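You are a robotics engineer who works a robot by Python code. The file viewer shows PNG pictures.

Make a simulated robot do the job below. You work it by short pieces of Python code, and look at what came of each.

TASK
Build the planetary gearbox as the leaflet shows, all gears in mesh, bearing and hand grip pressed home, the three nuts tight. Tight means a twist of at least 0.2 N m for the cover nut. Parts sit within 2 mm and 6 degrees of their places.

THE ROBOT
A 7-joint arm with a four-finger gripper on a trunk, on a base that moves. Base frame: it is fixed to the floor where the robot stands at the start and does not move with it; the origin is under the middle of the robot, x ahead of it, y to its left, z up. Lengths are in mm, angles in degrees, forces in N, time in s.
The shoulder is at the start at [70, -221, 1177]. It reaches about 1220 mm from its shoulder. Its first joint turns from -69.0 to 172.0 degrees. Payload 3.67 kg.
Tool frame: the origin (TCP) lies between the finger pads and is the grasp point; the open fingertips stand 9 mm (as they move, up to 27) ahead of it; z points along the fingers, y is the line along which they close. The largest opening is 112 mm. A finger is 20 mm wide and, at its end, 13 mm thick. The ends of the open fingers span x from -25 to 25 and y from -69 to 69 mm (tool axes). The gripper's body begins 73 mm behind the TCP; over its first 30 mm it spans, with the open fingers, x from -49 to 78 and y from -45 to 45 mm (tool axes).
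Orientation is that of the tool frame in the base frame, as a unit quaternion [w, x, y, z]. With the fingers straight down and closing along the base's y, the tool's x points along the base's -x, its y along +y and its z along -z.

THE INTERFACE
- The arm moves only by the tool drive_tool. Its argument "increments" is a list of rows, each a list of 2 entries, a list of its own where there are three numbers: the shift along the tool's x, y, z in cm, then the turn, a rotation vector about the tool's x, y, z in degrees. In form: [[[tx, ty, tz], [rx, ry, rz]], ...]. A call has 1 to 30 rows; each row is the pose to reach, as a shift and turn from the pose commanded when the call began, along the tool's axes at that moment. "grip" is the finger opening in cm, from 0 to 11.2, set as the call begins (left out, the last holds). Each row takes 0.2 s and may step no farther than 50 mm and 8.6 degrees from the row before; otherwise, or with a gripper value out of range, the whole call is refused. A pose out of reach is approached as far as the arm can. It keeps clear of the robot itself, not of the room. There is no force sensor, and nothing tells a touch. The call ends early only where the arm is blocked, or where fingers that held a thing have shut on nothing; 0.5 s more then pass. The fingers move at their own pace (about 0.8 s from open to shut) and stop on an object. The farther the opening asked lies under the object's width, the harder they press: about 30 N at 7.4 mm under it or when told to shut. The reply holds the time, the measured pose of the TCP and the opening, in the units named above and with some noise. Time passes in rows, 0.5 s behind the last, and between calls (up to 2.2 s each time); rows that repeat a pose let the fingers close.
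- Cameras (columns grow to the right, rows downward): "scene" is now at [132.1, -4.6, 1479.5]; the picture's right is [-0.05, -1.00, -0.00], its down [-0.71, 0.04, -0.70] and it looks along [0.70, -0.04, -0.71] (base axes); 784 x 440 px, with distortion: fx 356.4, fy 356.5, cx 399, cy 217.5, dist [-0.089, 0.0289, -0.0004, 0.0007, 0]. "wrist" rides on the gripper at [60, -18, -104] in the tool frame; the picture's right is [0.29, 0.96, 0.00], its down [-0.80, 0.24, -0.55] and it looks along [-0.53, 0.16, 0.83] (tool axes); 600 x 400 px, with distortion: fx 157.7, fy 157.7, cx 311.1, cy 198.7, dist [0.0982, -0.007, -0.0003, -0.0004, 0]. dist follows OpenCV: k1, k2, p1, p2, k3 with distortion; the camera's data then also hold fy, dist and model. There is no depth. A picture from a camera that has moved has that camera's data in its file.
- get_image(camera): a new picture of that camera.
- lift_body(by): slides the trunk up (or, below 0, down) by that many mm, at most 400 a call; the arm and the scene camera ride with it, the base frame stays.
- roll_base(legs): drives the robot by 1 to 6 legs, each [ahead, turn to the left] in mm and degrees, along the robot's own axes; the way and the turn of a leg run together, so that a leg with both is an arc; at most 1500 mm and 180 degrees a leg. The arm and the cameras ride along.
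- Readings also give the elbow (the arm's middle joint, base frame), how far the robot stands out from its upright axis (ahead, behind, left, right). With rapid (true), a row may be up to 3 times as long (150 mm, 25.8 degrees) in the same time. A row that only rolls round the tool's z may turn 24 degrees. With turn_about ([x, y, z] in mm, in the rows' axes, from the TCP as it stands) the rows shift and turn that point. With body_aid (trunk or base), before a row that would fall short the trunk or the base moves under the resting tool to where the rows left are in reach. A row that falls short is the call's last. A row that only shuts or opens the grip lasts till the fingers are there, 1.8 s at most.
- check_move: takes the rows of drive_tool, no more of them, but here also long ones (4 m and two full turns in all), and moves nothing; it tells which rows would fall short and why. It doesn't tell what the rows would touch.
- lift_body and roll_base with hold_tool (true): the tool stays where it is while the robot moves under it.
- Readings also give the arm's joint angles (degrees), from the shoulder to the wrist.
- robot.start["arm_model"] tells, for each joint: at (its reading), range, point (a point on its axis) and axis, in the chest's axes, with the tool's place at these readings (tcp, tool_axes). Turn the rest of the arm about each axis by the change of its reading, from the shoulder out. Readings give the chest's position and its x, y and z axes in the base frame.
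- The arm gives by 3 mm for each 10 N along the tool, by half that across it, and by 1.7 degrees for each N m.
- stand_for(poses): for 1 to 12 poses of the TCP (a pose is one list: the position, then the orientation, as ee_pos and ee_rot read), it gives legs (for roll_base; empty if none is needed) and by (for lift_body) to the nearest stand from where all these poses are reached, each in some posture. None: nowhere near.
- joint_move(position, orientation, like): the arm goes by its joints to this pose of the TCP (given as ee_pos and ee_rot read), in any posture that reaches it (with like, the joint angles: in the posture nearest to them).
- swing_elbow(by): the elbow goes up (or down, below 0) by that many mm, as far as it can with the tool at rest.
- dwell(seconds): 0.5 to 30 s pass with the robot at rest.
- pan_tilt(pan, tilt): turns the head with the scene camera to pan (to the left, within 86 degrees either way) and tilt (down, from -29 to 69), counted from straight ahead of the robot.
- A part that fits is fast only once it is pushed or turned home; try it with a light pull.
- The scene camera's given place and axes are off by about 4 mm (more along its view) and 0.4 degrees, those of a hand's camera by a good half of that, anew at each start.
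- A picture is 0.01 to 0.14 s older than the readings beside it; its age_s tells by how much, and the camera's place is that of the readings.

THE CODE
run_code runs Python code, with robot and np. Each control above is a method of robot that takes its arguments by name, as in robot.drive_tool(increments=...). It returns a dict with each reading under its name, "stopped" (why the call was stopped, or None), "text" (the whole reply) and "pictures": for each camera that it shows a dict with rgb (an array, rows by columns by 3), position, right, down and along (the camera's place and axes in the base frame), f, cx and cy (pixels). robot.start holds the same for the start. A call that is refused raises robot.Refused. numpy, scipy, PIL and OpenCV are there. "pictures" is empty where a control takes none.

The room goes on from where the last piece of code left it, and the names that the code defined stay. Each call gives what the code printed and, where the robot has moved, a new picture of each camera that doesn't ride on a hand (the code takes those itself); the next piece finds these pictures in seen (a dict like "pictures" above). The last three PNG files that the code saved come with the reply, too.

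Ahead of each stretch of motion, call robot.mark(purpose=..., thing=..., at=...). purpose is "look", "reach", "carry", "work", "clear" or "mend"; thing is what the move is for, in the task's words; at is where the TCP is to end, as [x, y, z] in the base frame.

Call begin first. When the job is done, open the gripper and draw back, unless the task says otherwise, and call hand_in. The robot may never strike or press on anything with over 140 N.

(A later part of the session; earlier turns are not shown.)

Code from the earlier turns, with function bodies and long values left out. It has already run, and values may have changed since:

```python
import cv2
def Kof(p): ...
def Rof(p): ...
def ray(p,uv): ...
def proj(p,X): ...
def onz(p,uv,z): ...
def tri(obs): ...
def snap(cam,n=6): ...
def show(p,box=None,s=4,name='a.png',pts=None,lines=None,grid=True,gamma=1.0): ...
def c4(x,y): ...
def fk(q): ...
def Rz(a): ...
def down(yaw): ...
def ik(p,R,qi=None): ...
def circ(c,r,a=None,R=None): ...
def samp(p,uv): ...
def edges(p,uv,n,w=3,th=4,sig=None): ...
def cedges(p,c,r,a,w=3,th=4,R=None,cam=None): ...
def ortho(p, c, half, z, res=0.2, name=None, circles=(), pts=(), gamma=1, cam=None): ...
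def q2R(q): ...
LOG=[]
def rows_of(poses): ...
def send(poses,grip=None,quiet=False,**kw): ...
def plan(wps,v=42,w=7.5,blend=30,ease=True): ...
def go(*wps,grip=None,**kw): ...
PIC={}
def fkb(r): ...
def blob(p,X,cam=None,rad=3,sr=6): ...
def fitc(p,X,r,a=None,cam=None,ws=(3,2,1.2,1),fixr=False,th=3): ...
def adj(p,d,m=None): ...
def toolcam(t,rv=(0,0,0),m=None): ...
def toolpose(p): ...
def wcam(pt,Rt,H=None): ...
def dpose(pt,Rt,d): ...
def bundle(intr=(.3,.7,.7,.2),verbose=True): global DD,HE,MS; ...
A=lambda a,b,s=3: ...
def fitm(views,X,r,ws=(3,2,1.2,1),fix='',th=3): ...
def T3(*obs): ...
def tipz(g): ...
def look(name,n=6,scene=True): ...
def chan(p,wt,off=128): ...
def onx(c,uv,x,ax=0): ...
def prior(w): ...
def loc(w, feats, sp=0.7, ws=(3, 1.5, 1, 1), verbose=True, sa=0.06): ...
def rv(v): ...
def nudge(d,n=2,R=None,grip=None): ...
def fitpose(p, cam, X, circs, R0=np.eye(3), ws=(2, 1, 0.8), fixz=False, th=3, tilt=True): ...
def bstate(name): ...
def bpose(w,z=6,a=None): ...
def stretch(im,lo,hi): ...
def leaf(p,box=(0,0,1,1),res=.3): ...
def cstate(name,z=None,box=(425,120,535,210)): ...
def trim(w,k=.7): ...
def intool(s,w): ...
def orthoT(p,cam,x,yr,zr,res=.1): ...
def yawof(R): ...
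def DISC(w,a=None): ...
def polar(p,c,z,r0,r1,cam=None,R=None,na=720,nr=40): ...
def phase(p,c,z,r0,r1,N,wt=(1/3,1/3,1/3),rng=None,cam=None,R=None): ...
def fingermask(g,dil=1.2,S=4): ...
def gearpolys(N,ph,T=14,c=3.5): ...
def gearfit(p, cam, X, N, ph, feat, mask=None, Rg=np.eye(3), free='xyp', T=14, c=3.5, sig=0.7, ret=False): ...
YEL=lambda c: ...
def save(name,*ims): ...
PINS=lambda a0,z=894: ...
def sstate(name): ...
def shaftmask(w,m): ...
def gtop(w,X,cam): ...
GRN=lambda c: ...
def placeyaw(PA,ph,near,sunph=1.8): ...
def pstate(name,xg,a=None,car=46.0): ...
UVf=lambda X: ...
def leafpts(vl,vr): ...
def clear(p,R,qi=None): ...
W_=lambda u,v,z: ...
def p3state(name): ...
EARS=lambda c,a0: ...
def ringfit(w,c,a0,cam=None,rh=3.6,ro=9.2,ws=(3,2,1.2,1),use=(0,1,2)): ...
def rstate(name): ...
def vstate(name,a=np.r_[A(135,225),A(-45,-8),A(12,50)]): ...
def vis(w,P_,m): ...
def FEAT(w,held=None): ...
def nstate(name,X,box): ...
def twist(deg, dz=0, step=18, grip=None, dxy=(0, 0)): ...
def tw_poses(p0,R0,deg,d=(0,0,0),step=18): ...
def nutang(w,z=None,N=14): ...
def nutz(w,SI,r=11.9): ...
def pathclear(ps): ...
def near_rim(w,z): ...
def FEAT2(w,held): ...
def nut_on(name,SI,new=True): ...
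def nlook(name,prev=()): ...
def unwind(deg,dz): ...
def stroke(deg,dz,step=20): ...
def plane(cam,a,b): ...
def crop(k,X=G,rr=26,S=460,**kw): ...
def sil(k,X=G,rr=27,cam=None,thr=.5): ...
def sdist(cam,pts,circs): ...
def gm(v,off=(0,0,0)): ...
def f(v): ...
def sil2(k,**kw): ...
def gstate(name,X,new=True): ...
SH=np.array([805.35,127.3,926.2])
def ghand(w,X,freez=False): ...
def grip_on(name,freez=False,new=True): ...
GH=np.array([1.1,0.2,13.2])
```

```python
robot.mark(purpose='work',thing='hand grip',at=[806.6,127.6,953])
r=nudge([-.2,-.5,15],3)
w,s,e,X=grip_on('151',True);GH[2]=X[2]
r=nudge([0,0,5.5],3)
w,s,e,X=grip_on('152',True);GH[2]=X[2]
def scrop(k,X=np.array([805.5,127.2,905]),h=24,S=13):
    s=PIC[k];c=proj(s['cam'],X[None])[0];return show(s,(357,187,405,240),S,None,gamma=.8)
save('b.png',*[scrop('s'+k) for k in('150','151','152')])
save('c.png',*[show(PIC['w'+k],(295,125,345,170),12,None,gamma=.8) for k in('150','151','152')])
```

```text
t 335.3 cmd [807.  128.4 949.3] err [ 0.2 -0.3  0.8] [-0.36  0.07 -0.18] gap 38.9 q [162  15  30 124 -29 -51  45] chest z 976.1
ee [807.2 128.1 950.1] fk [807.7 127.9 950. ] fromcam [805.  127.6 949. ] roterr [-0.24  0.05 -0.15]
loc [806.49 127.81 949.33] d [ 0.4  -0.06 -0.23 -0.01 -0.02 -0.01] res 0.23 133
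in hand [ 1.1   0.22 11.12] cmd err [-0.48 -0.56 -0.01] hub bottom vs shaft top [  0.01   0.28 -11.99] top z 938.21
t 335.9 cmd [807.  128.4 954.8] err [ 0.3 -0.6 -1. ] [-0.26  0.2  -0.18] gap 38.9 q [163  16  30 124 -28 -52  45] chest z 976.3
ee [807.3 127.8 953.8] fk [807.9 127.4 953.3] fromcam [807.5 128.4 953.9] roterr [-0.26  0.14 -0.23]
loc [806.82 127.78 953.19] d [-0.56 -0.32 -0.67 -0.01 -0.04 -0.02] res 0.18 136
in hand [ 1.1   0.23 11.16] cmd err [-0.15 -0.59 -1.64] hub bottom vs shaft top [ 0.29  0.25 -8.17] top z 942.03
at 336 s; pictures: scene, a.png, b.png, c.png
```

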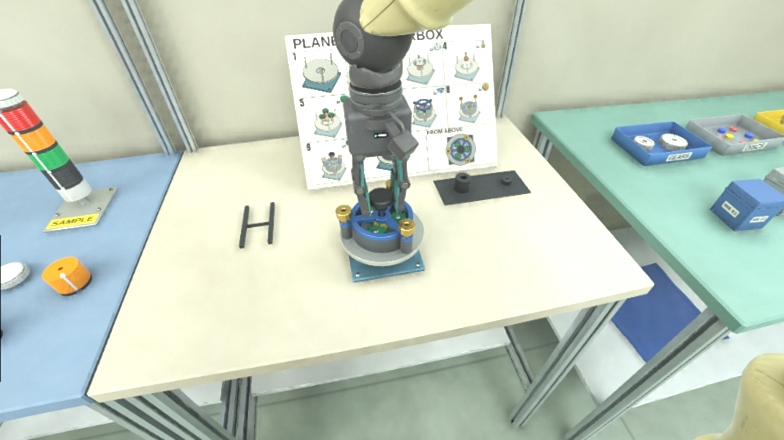

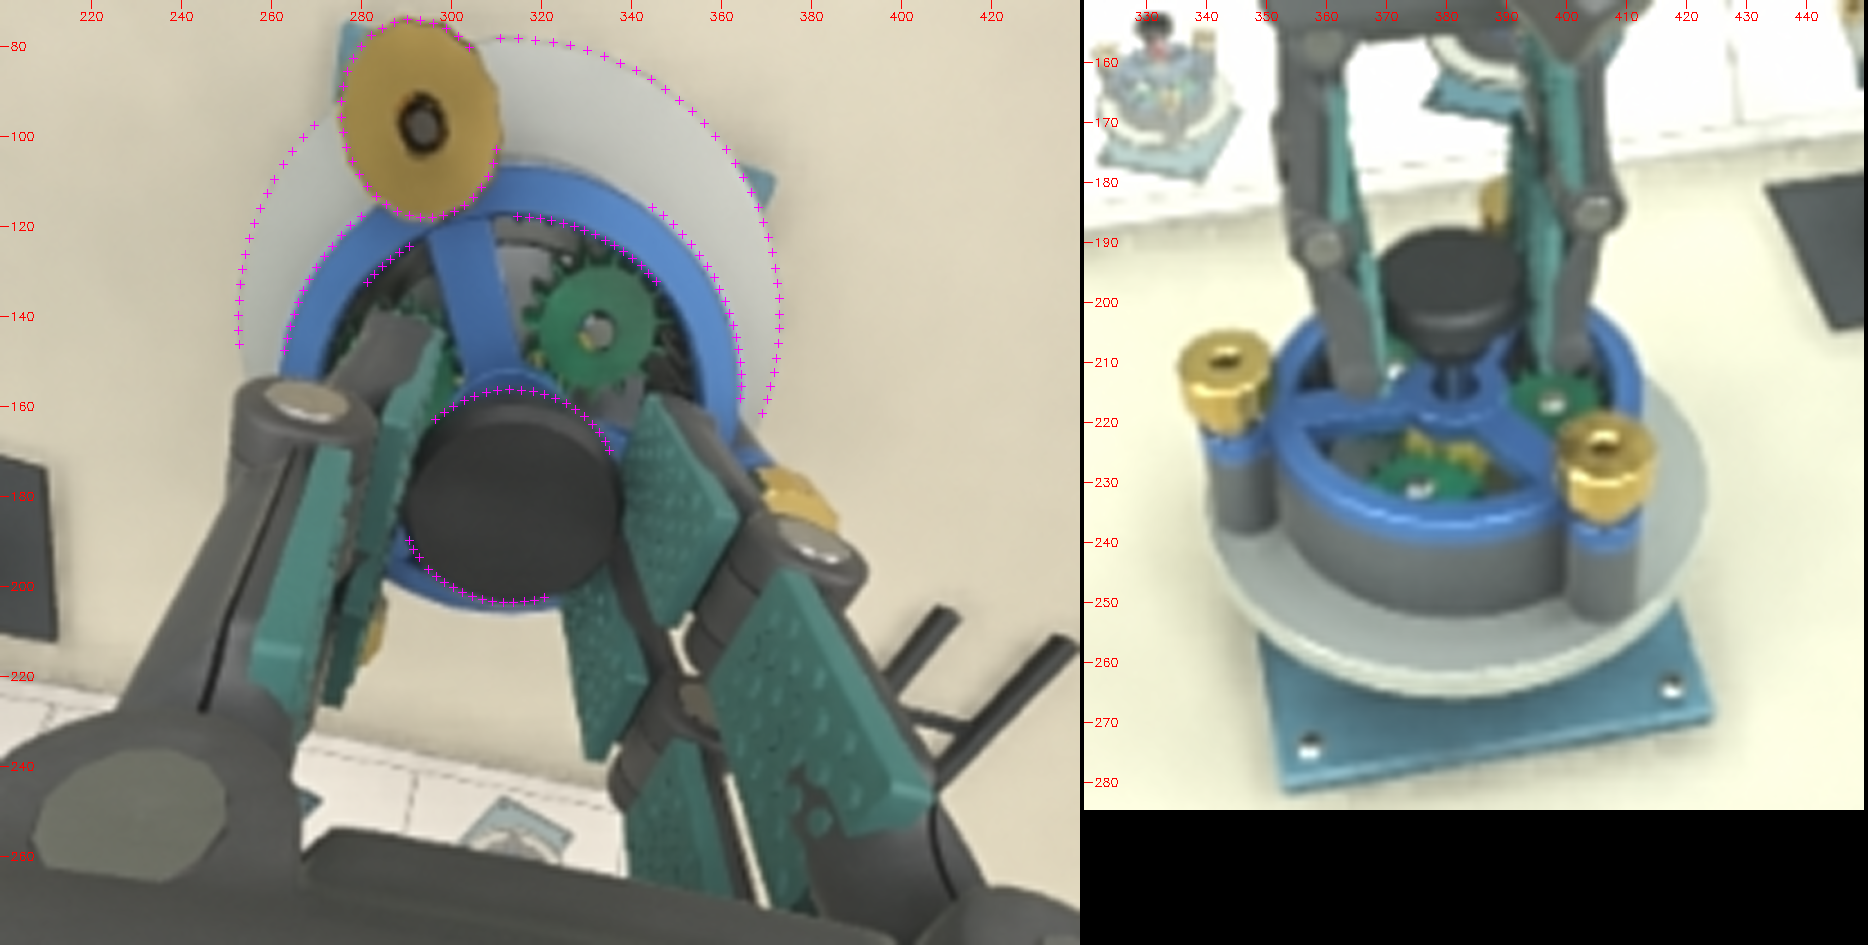

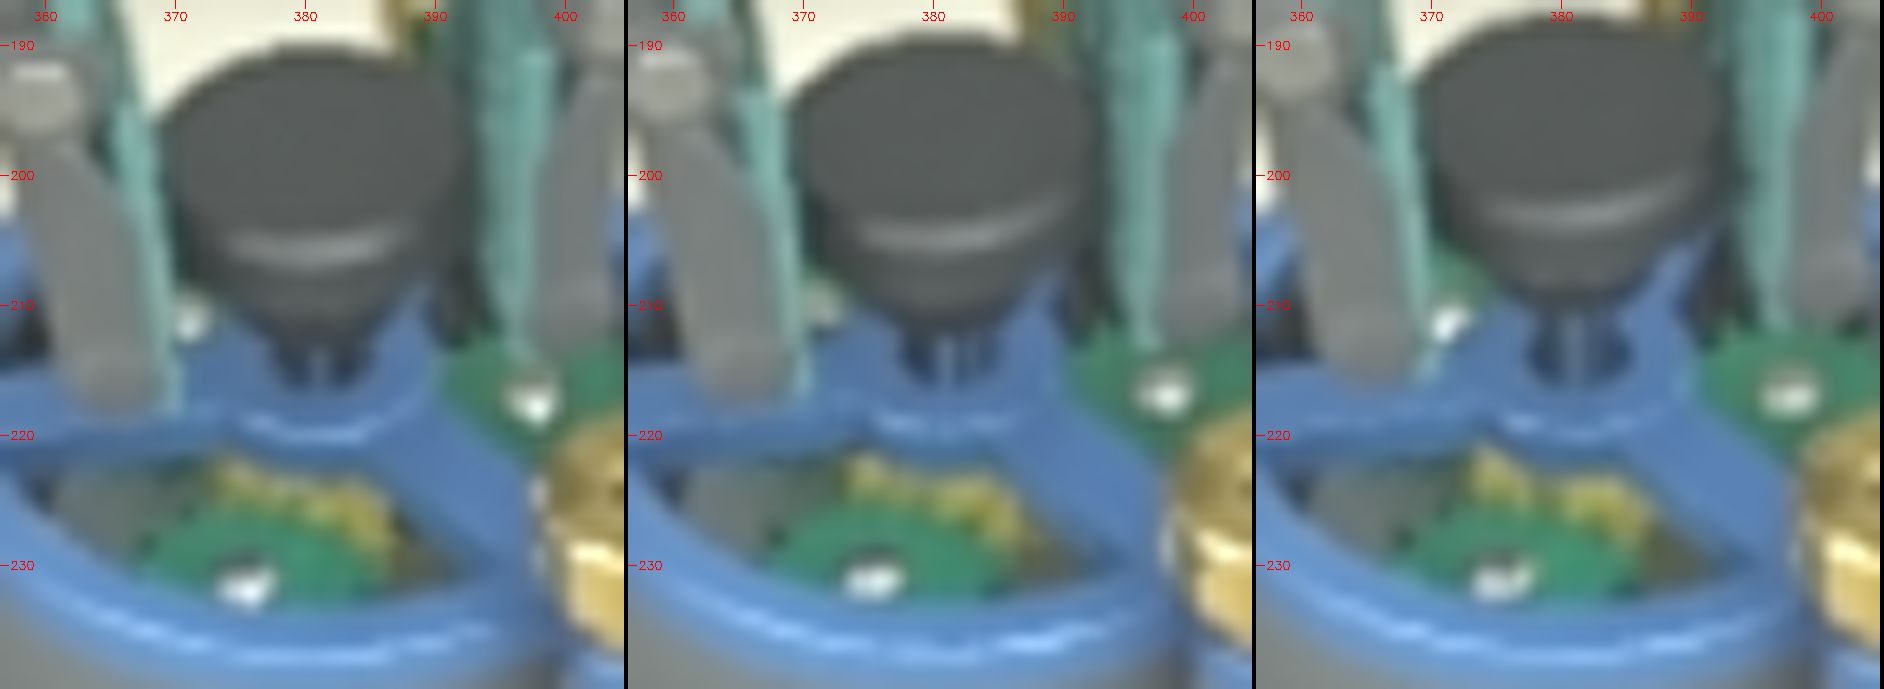

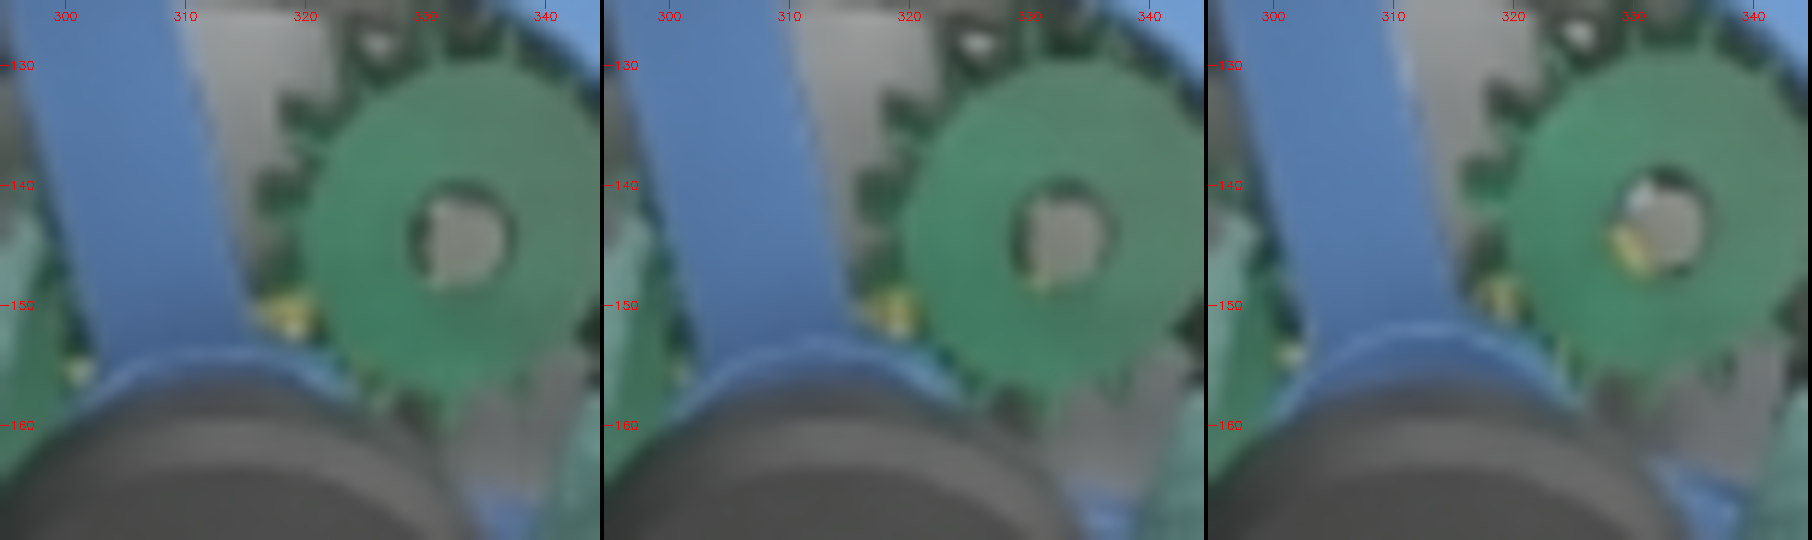

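```python
r=nudge([0,0,2.0],2)
w,s,e,X=grip_on('153',True);GH[2]=X[2]
save('b.png',*[scrop('s'+k) for k in('149','152','153')])
save('c.png',*[show(PIC['w'+k],(295,125,345,170),12,None,gamma=.8) for k in('147','152','153')])
```

```text
t 337.2 cmd [807.  128.4 956.8] err [-1.3  0.7  0.5] [-0.36  0.07 -0.18] gap 38.9 q [163  16  30 124 -28 -52  45] chest z 976.4
ee [805.7 129.1 957.3] fk [807.5 128.6 957.7] fromcam [805.4 128.6 957.1] roterr [-0.22  0.08 -0.26]
loc [806.4  128.52 956.94] d [ 0.85 -0.31 -0.26 -0.01 -0.04 -0.01] res 0.18 132
in hand [ 1.1   0.1  10.68] cmd err [-0.57  0.16  0.11] hub bottom vs shaft top [-0.07  0.89 -3.94] top z 946.26
at 337 s; pictures: scene, a.png, b.png, c.png
```

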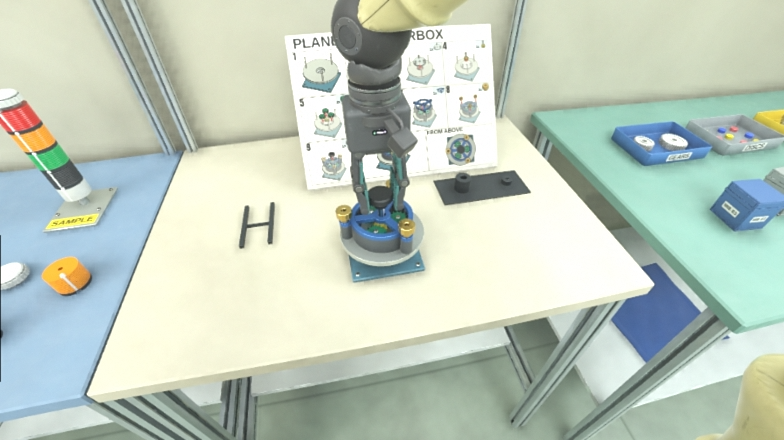

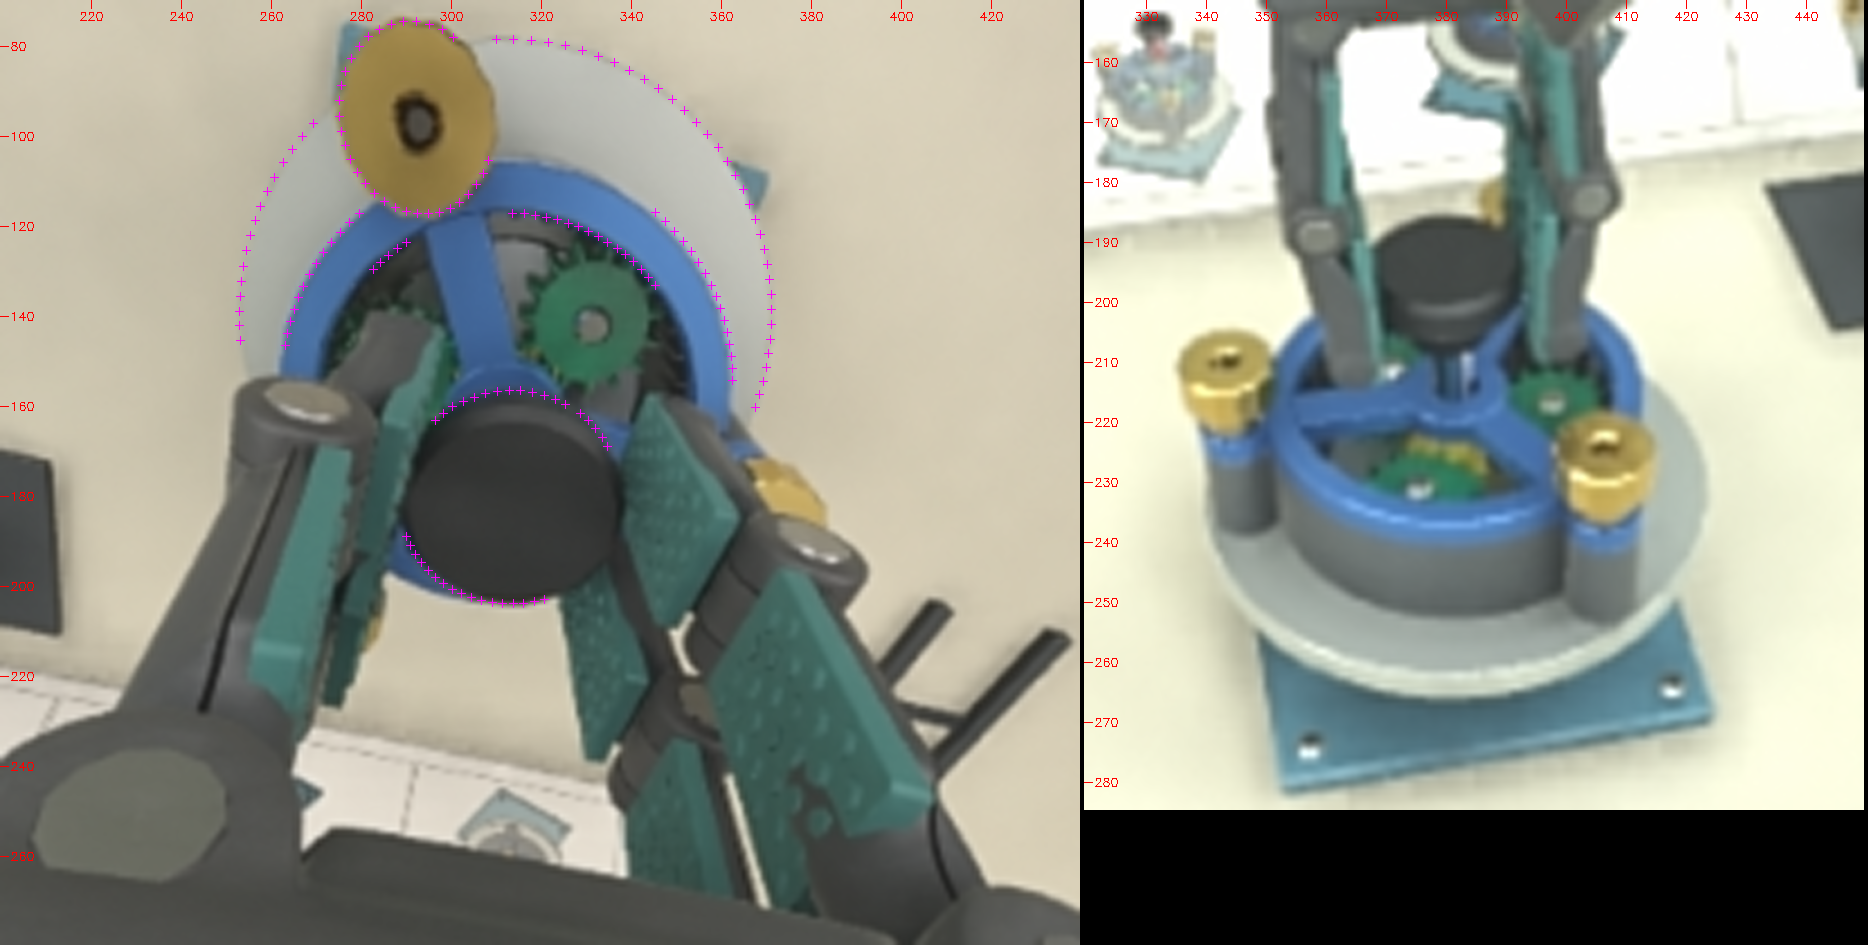

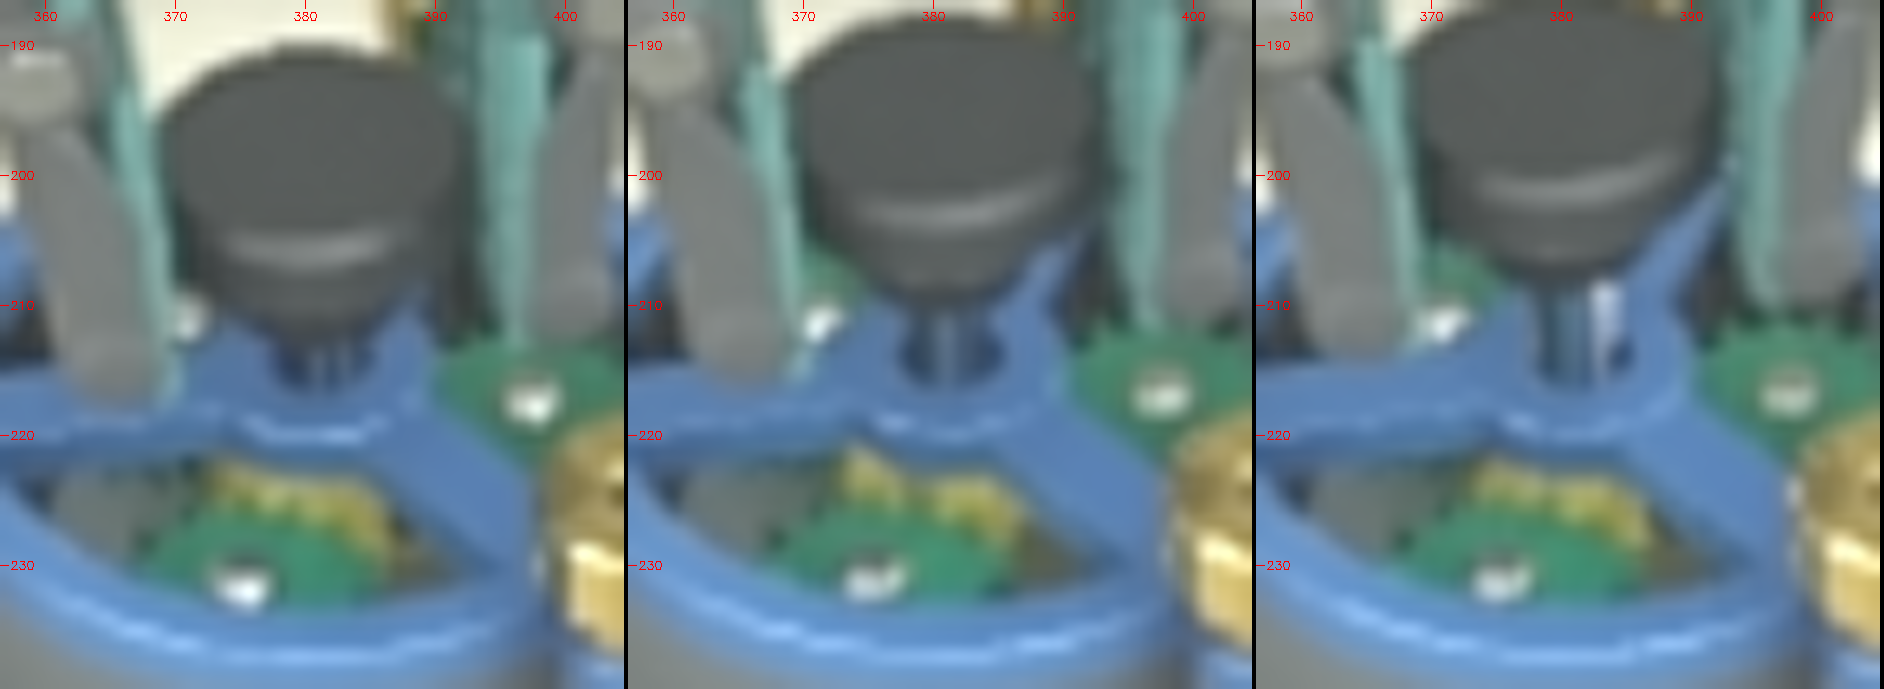

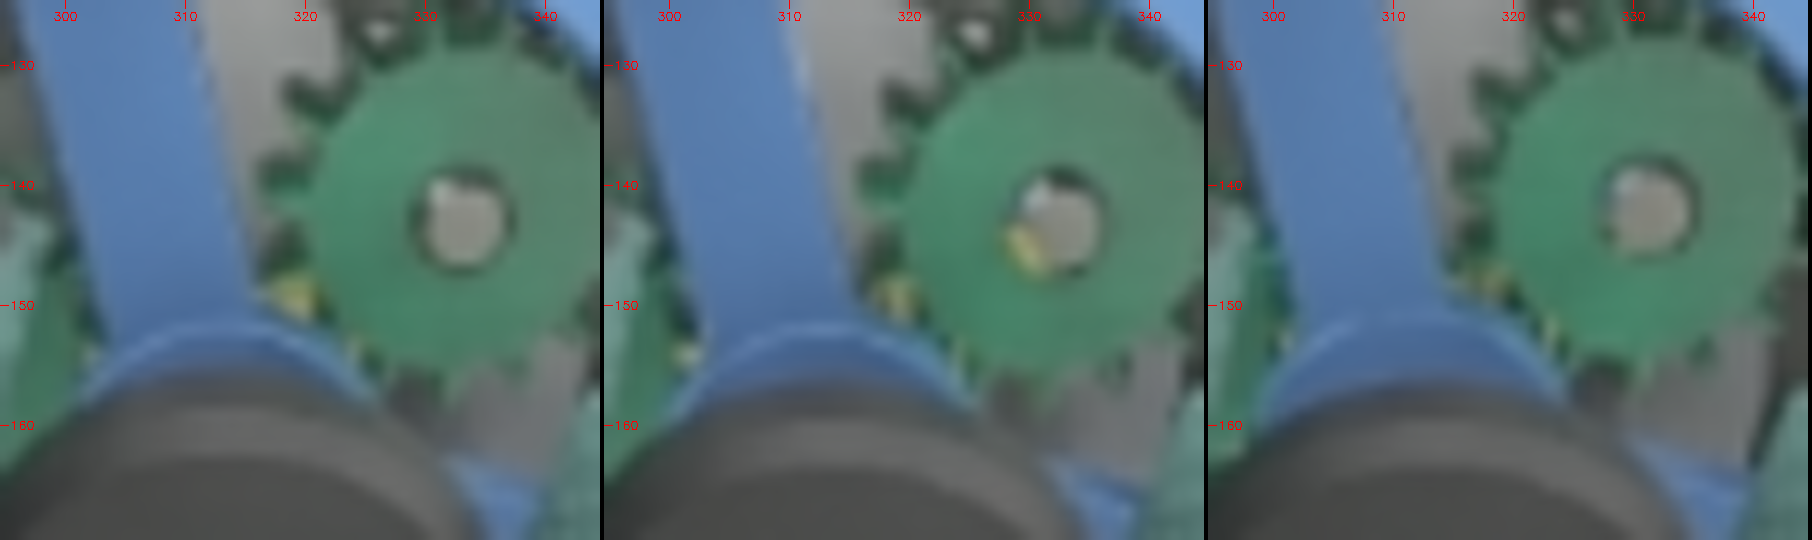

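```python
s=PIC['s124']
LO=W_(1003,-170,818);LA=W_(1003,-171,818)-LO;LB=W_(1156,-170,1084)-LO;LB/=np.linalg.norm(LB);LN=np.cross(LA,LB)
def onleaf(cam,uv):
    o=cam['position'];d=onz(cam,uv,800)-o;P=o+d*((LO-o)@LN)/(d@LN);return np.array([(P-LO)@LA,(P-LO)@LB])
c=onleaf(s['cam'],(392.5,153));print(c)
def rect(k,c=c,h=55,S=8):
    g=np.arange(-h,h,1/S);a,b=np.meshgrid(c[0]+g,c[1]-g);P=LO+a[...,None]*LA+b[...,None]*LB
    uv=proj(PIC[k]['cam'],P.reshape(-1,3)).reshape(*a.shape,2).astype(np.float32)
    return np.clip(cv2.remap(PIC[k]['rgb'].astype(np.float32),uv[...,0],uv[...,1],cv2.INTER_CUBIC),0,255).astype(np.uint8)
res=[]
for k,w in PIC.items():
    if k[0]!='w' or 'cam' not in w or 'finger_gap' not in w.get('r',{}): continue
    P=np.array([LO+(c[0]+a)*LA+(c[1]+b)*LB for a,b in((-35,-10),(35,-10),(35,40),(-35,40),(0,15))]);cam=w['cam']
    dd=P-cam['position']
    if (dd@cam['along']/np.linalg.norm(dd,axis=1)).min()<.42: continue
    uv=proj(cam,P)
    if uv.min()<0 or uv[:,0].max()>599 or uv[:,1].max()>330: continue
    m=fingermask(w['r']['finger_gap'],dil=1)>0;m[255:,140:490]=True;ui=np.round(uv).astype(int)
    if m[ui[:,1],ui[:,0]].any(): continue
    res.append((round(cv2.contourArea(uv[:4].astype(np.float32))/3500,2),k))
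res.sort(reverse=True);print(res[:14])
save('a.png',*[rect(k) for _,k in res[:2]]);save('b.png',*[rect(k) for _,k in res[2:4]])
```

```text
[-21.23749257  58.02942336]
[(2.38, 'w125'), (2.3, 'w126'), (1.29, 'w135'), (1.27, 'w133'), (1.22, 'w131'), (1.22, 'w129')]
at 337 s; pictures: a.png, b.png
```

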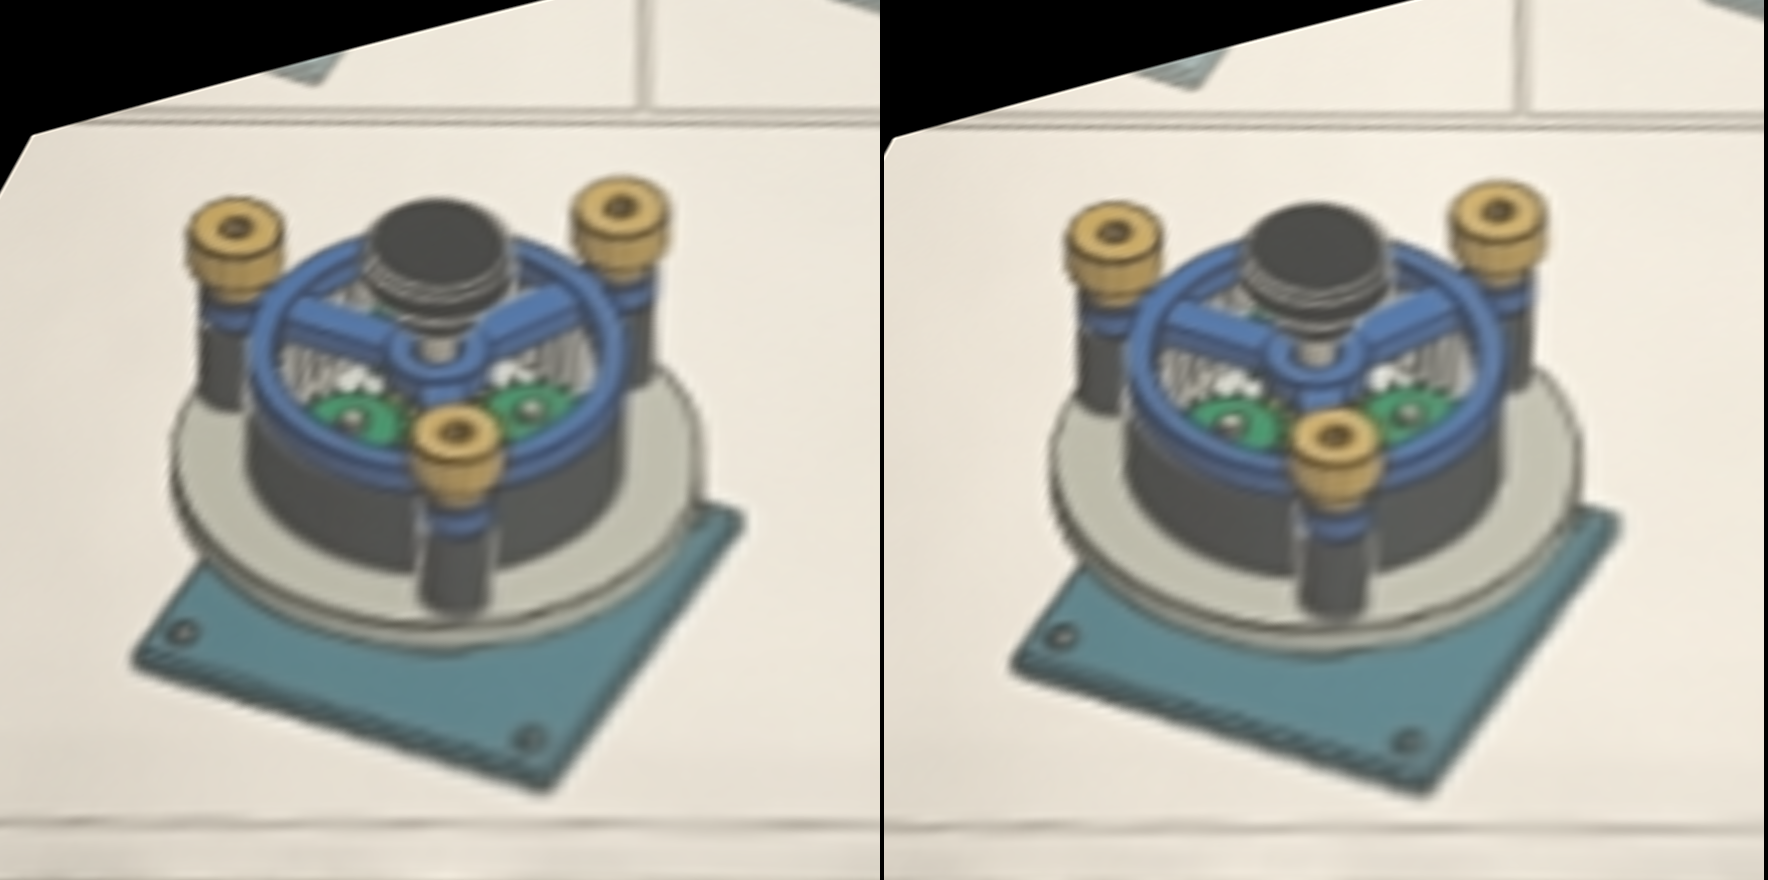

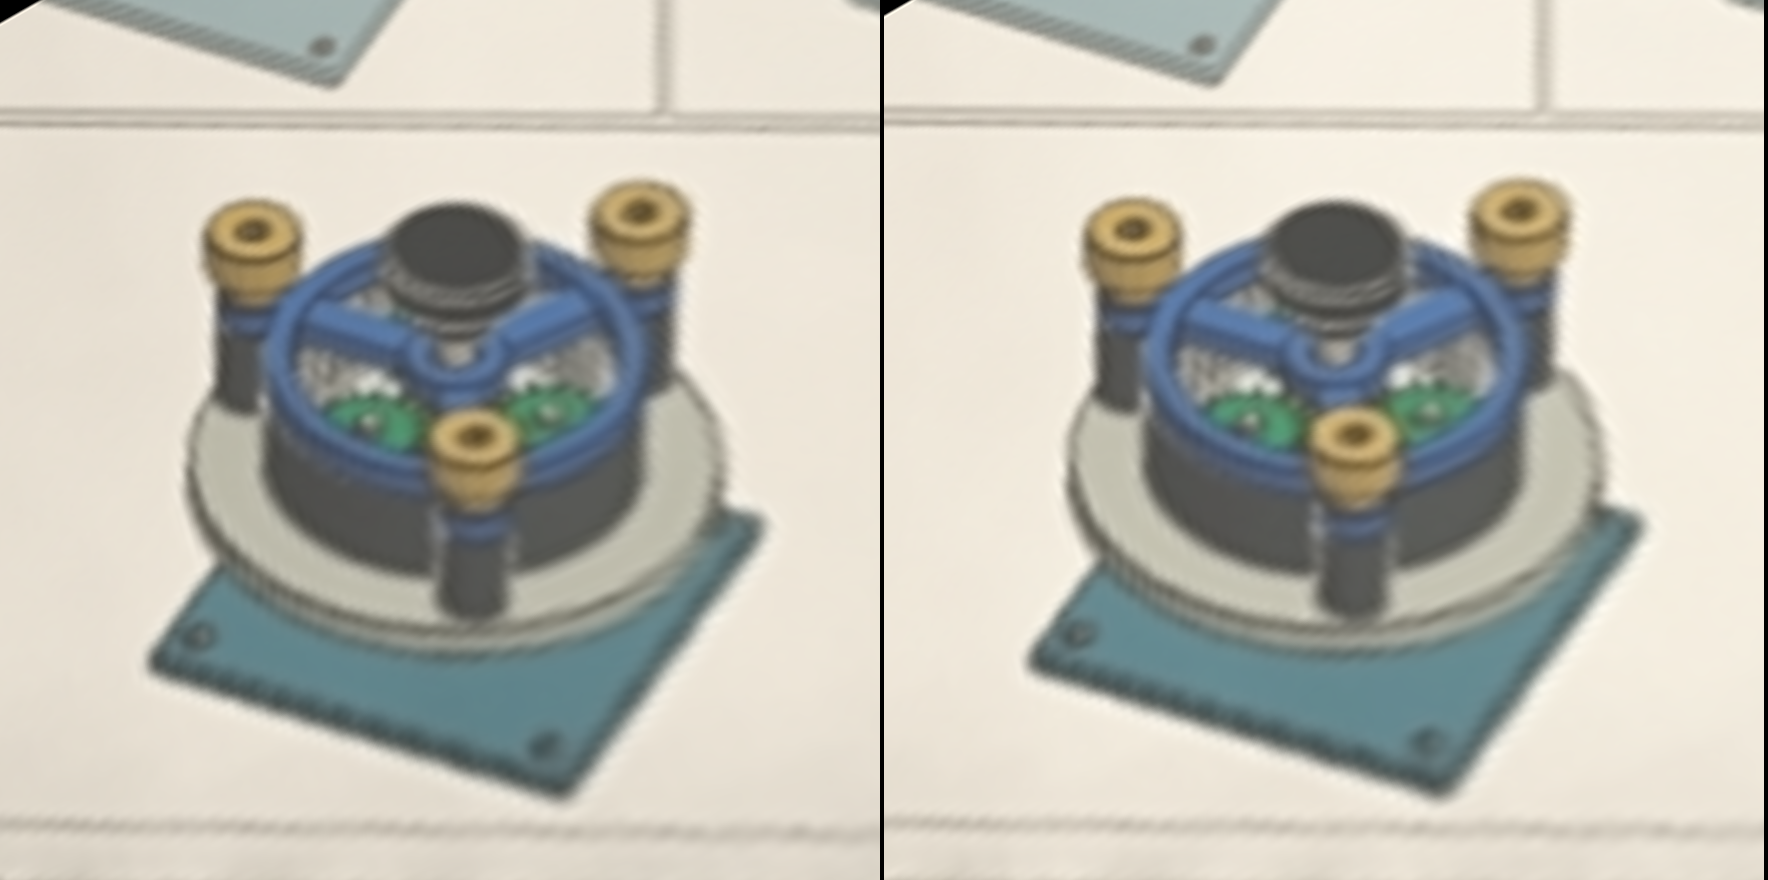

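```python
robot.mark(purpose='work',thing='hand grip',at=[806.8,128,972])
r=nudge([0,-.3,15.5],3)
GH[2]=11.1
w,s,e,X=grip_on('154')
print(ghand(w,GH,True)[0])
save('b.png',*[show(PIC['s'+k],(357,175,405,240),13,None,gamma=.8) for k in('144','153','154')])
save('c.png',*[show(PIC['w'+k],(280,125,350,210),9,None,gamma=.6) for k in('144','153','154')])
```

```text
t 338.9 cmd [807.  128.1 972.3] err [-0.6 -1.1 -0. ] [-0.26  0.2  -0.18] gap 38.9 q [164  16  30 123 -27 -54  44] chest z 976.4
ee [806.4 127.  972.3] fk [807.7 126.7 971.6] fromcam [807.1 127.1 971.7] roterr [-0.17  0.09 -0.29]
loc [806.44 127.27 971.76] d [-0.31  0.22 -0.25 -0.   -0.02 -0.01] res 0.18 139
in hand [ 0.94  0.02 11.1 ] cmd err [-0.53 -0.79 -0.58] hub bottom vs shaft top [ 0.12 -0.35 10.46] top z 960.66
[ 1.1         0.11910253 10.61844162]
at 339 s; pictures: scene, a.png, b.png, c.png
```

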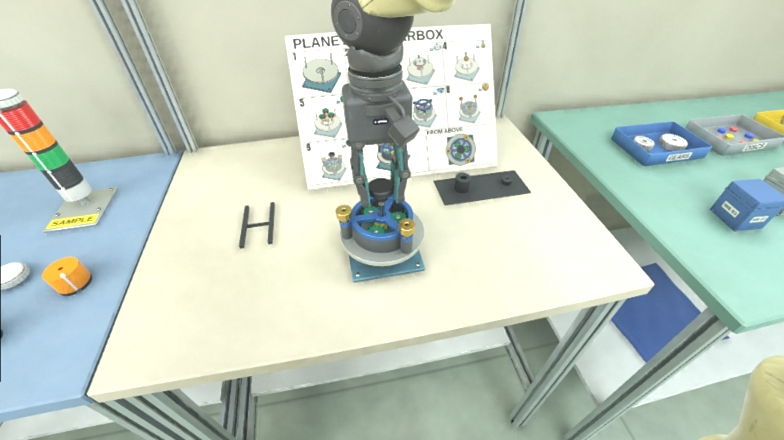

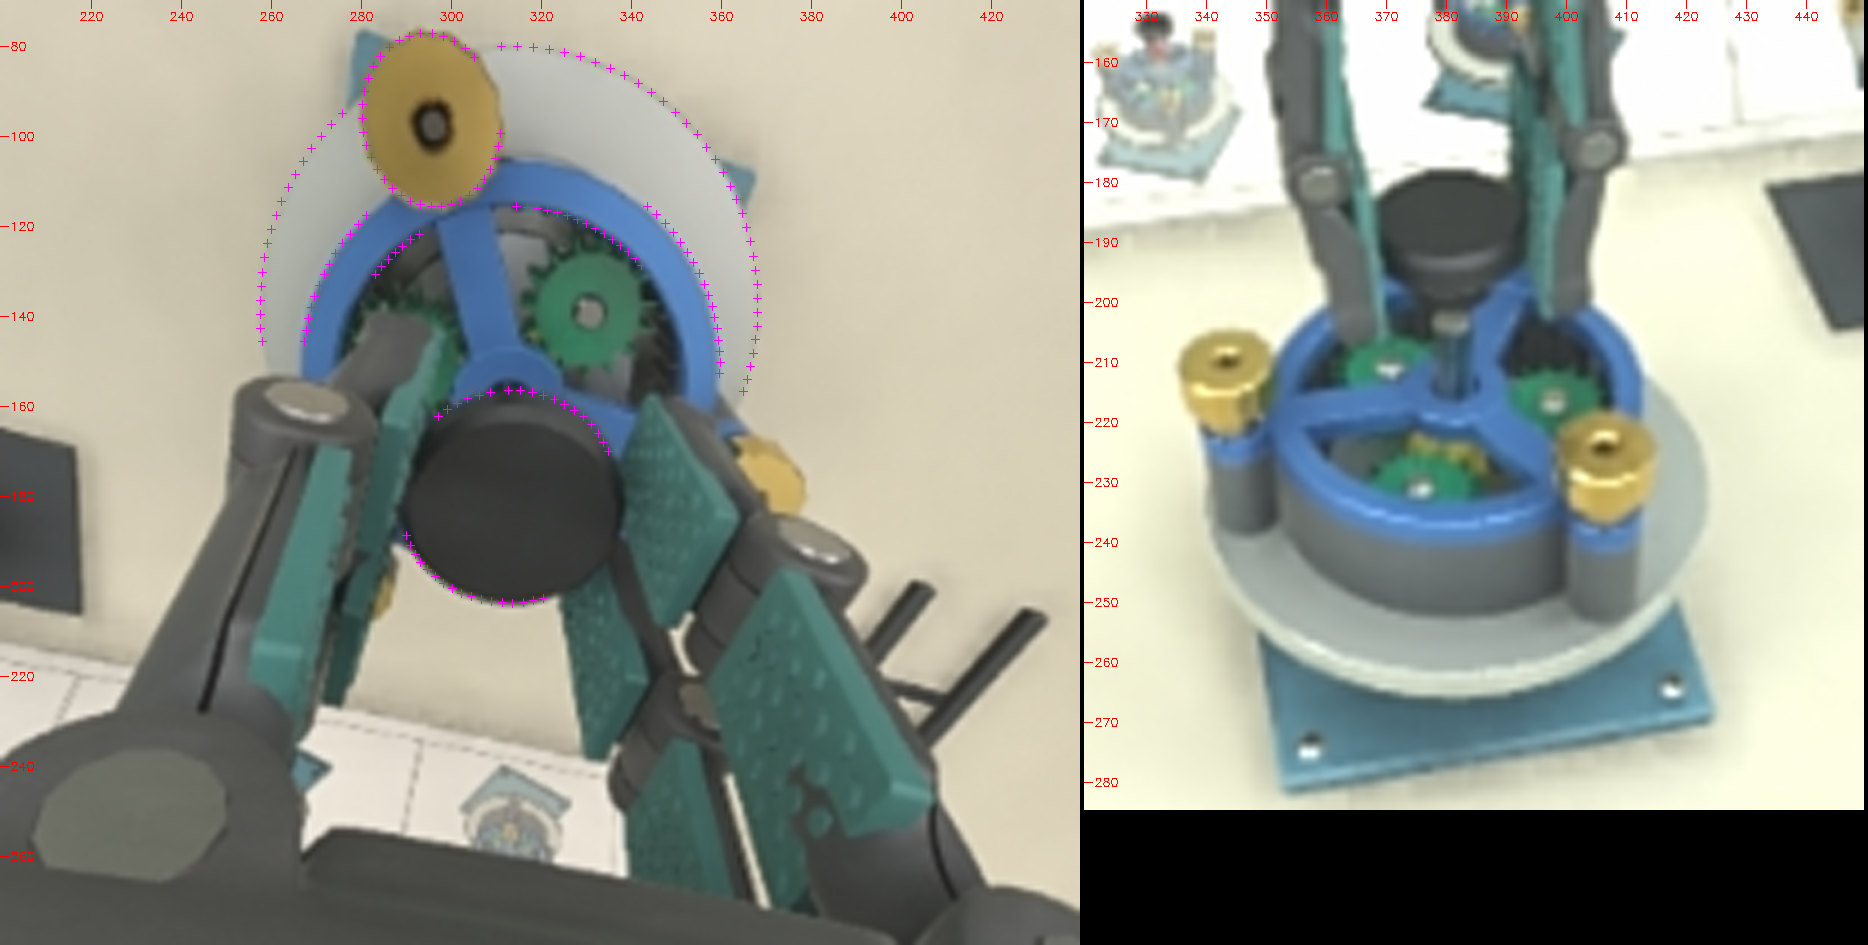

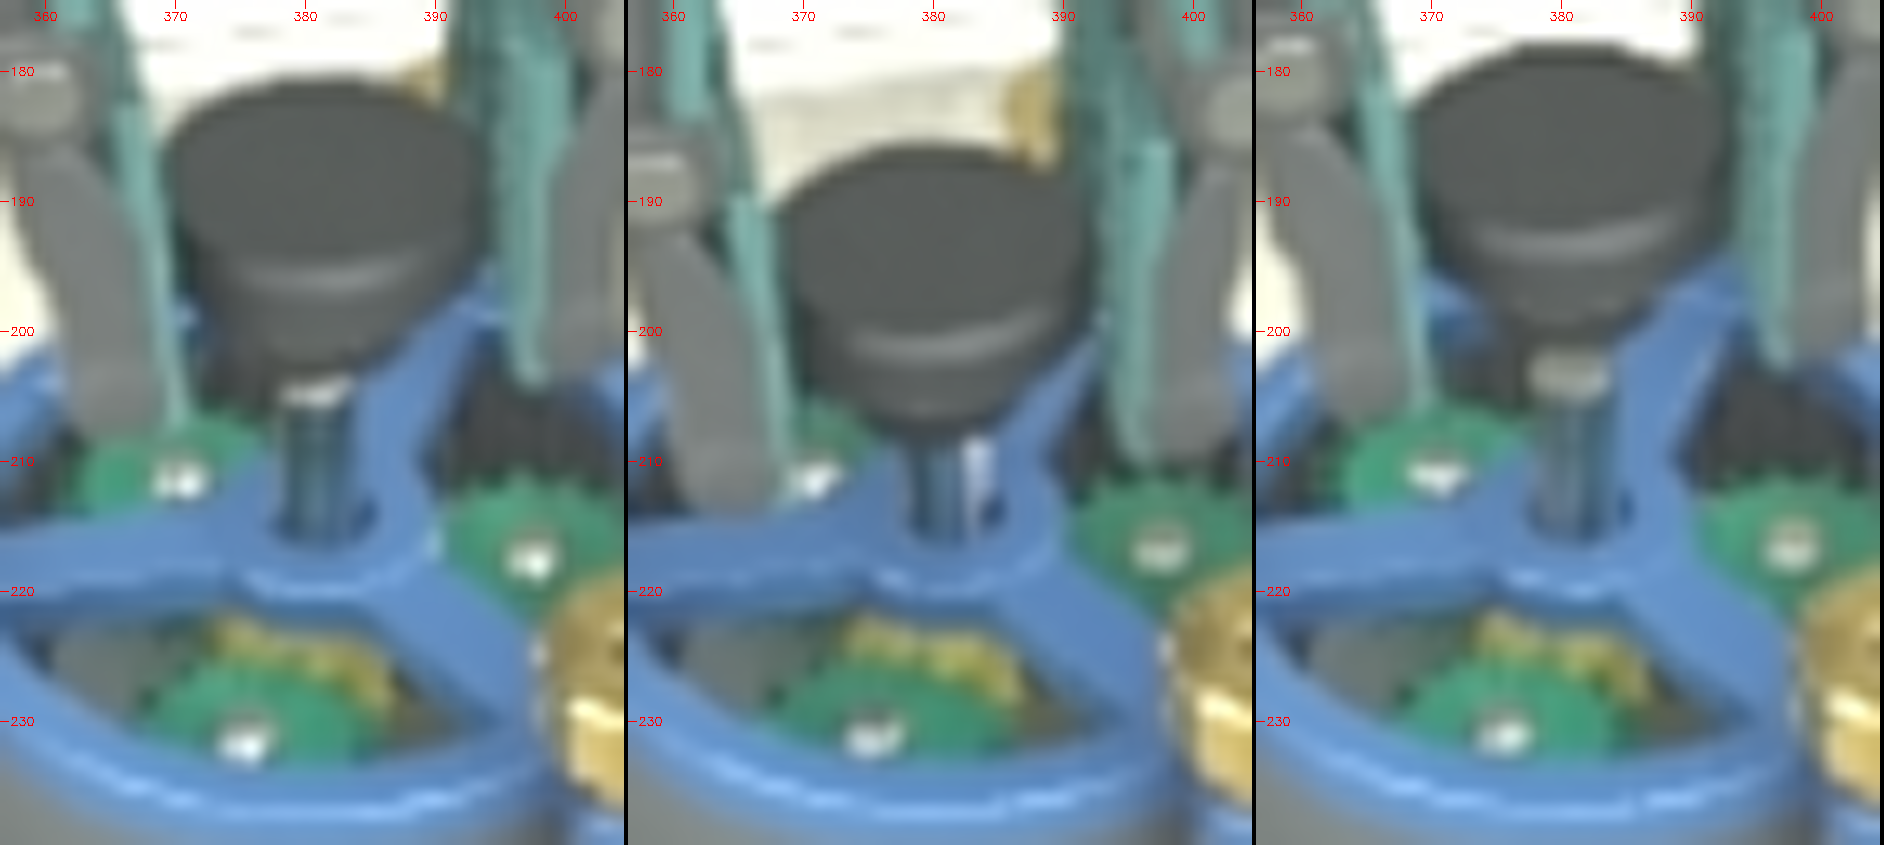

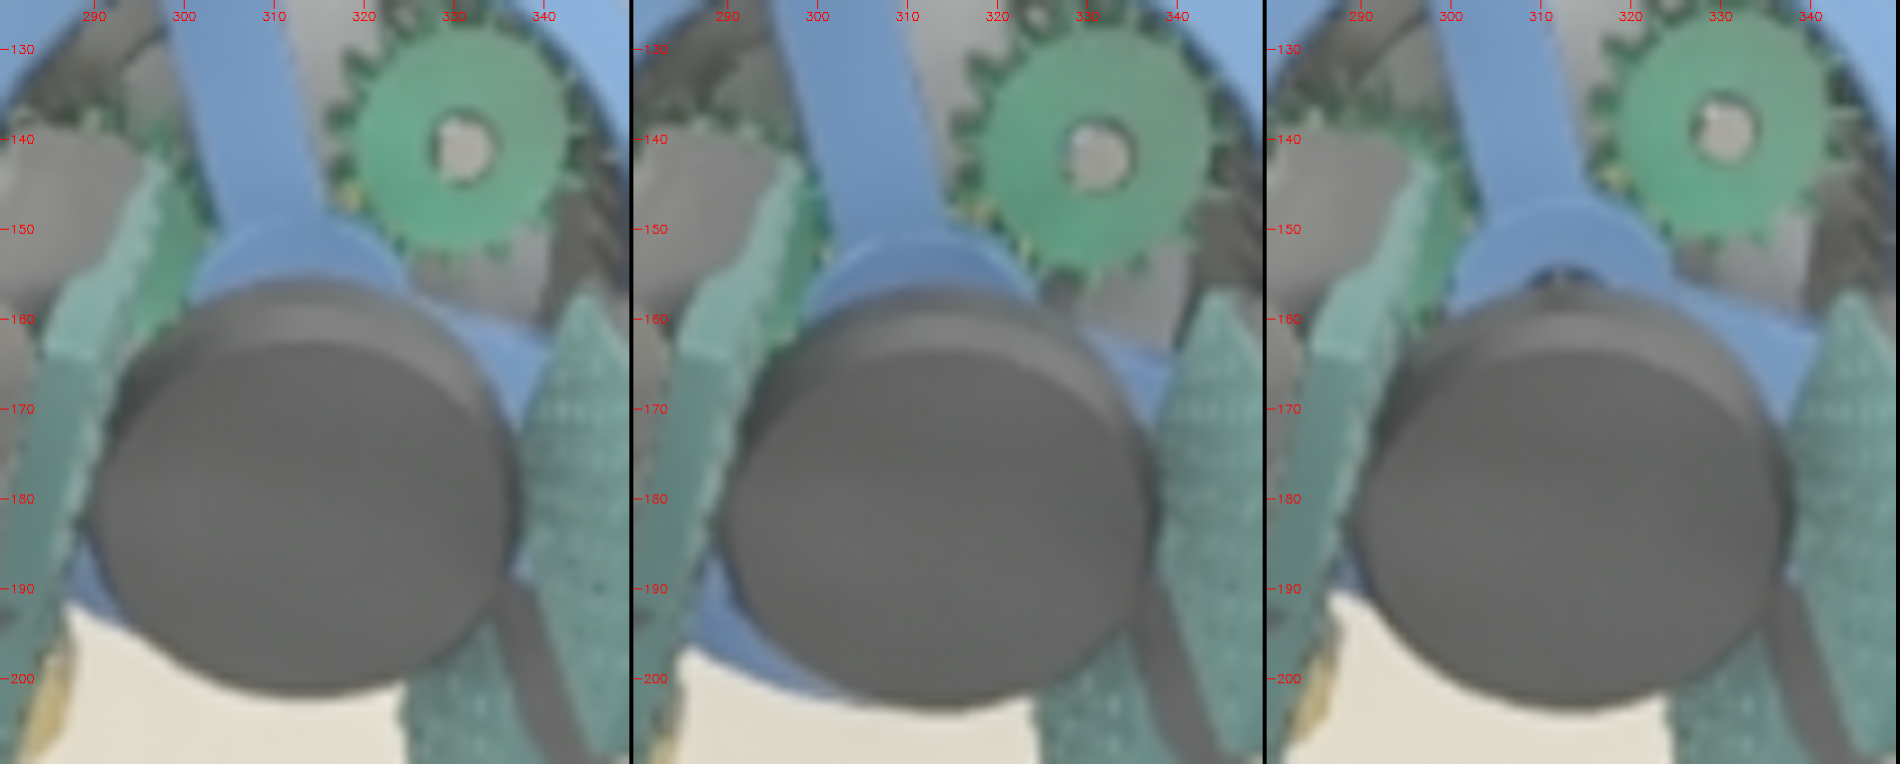

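```python
SH[1]=127.8;GH=np.array([1.05,.1,10.8])
robot.mark(purpose='work',thing='hand grip',at=[806.6,127.8,948])
r=nudge([0,.7,-7.5],3)
w,s,e,X=grip_on('155')
assert np.linalg.norm(e[:2])<1.3
r=nudge([-e[0]*.5,-e[1]*.5,-e[2]-5],3)
w,s,e,X=grip_on('156')
if e[2]<-3:
    r=nudge([0,0,-e[2]-13.3-1.5],3)
    w,s,e,X=grip_on('157',True)
```

```text
t 339.9 cmd [807.  128.8 964.8] err [-0.7  0.2 -0.8] [-0.37  0.18 -0.18] gap 38.9 q [164  16  30 124 -28 -53  45] chest z 976.4
ee [806.3 129.  964. ] fk [806.6 127.2 963.6] fromcam [805.3 128.9 963.8] roterr [-0.27  0.2  -0.22]
loc [806.   127.76 963.98] d [ 0.22 -1.19  0.1  -0.02 -0.03 -0.01] res 0.18 133
in hand [ 1.11  0.09 10.8 ] cmd err [-0.97 -1.01 -0.85] hub bottom vs shaft top [-0.55 -0.42  2.99] top z 953.19
t 340.8 cmd [807.2 129.  956.8] err [-1.9 -0.1  0.4] [-0.26  0.2  -0.18] gap 38.9 q [163  15  30 124 -28 -52  45] chest z 976.4
ee [805.3 128.9 957.2] fk [807.8 128.6 957.7] fromcam [806.  128.4 956.6] roterr [-0.17  0.1  -0.26]
loc [806.54 128.46 957.06] d [ 0.91 -0.21  0.16 -0.01 -0.03 -0.01] res 0.18 132
in hand [ 1.19  0.19 10.8 ] cmd err [-0.7  -0.51  0.22] hub bottom vs shaft top [-0.05  0.43 -3.93] top z 946.27
t 341.6 cmd [807.2 129.  946. ] err [-0.1  0.4  3.8] [-0.44 -0.17 -0.18] gap 38.9 q [163  15  29 124 -28 -51  45] chest z 976.6
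ee [807.1 129.4 949.8] fk [807.5 127.9 948.3] fromcam [806.2 128.2 948.2] roterr [-0.37 -0.17 -0.24]
loc [806.63 128.22 948.23] d [-0.03 -0.59 -0.8  -0.01 -0.02 -0.01] res 0.18 132
in hand [ 1.05  0.17 11.15] cmd err [-0.61 -0.76  2.25] hub bottom vs shaft top [  0.34   0.08 -13.12] top z 937.08
at 342 s; pictures: scene, a.png
```

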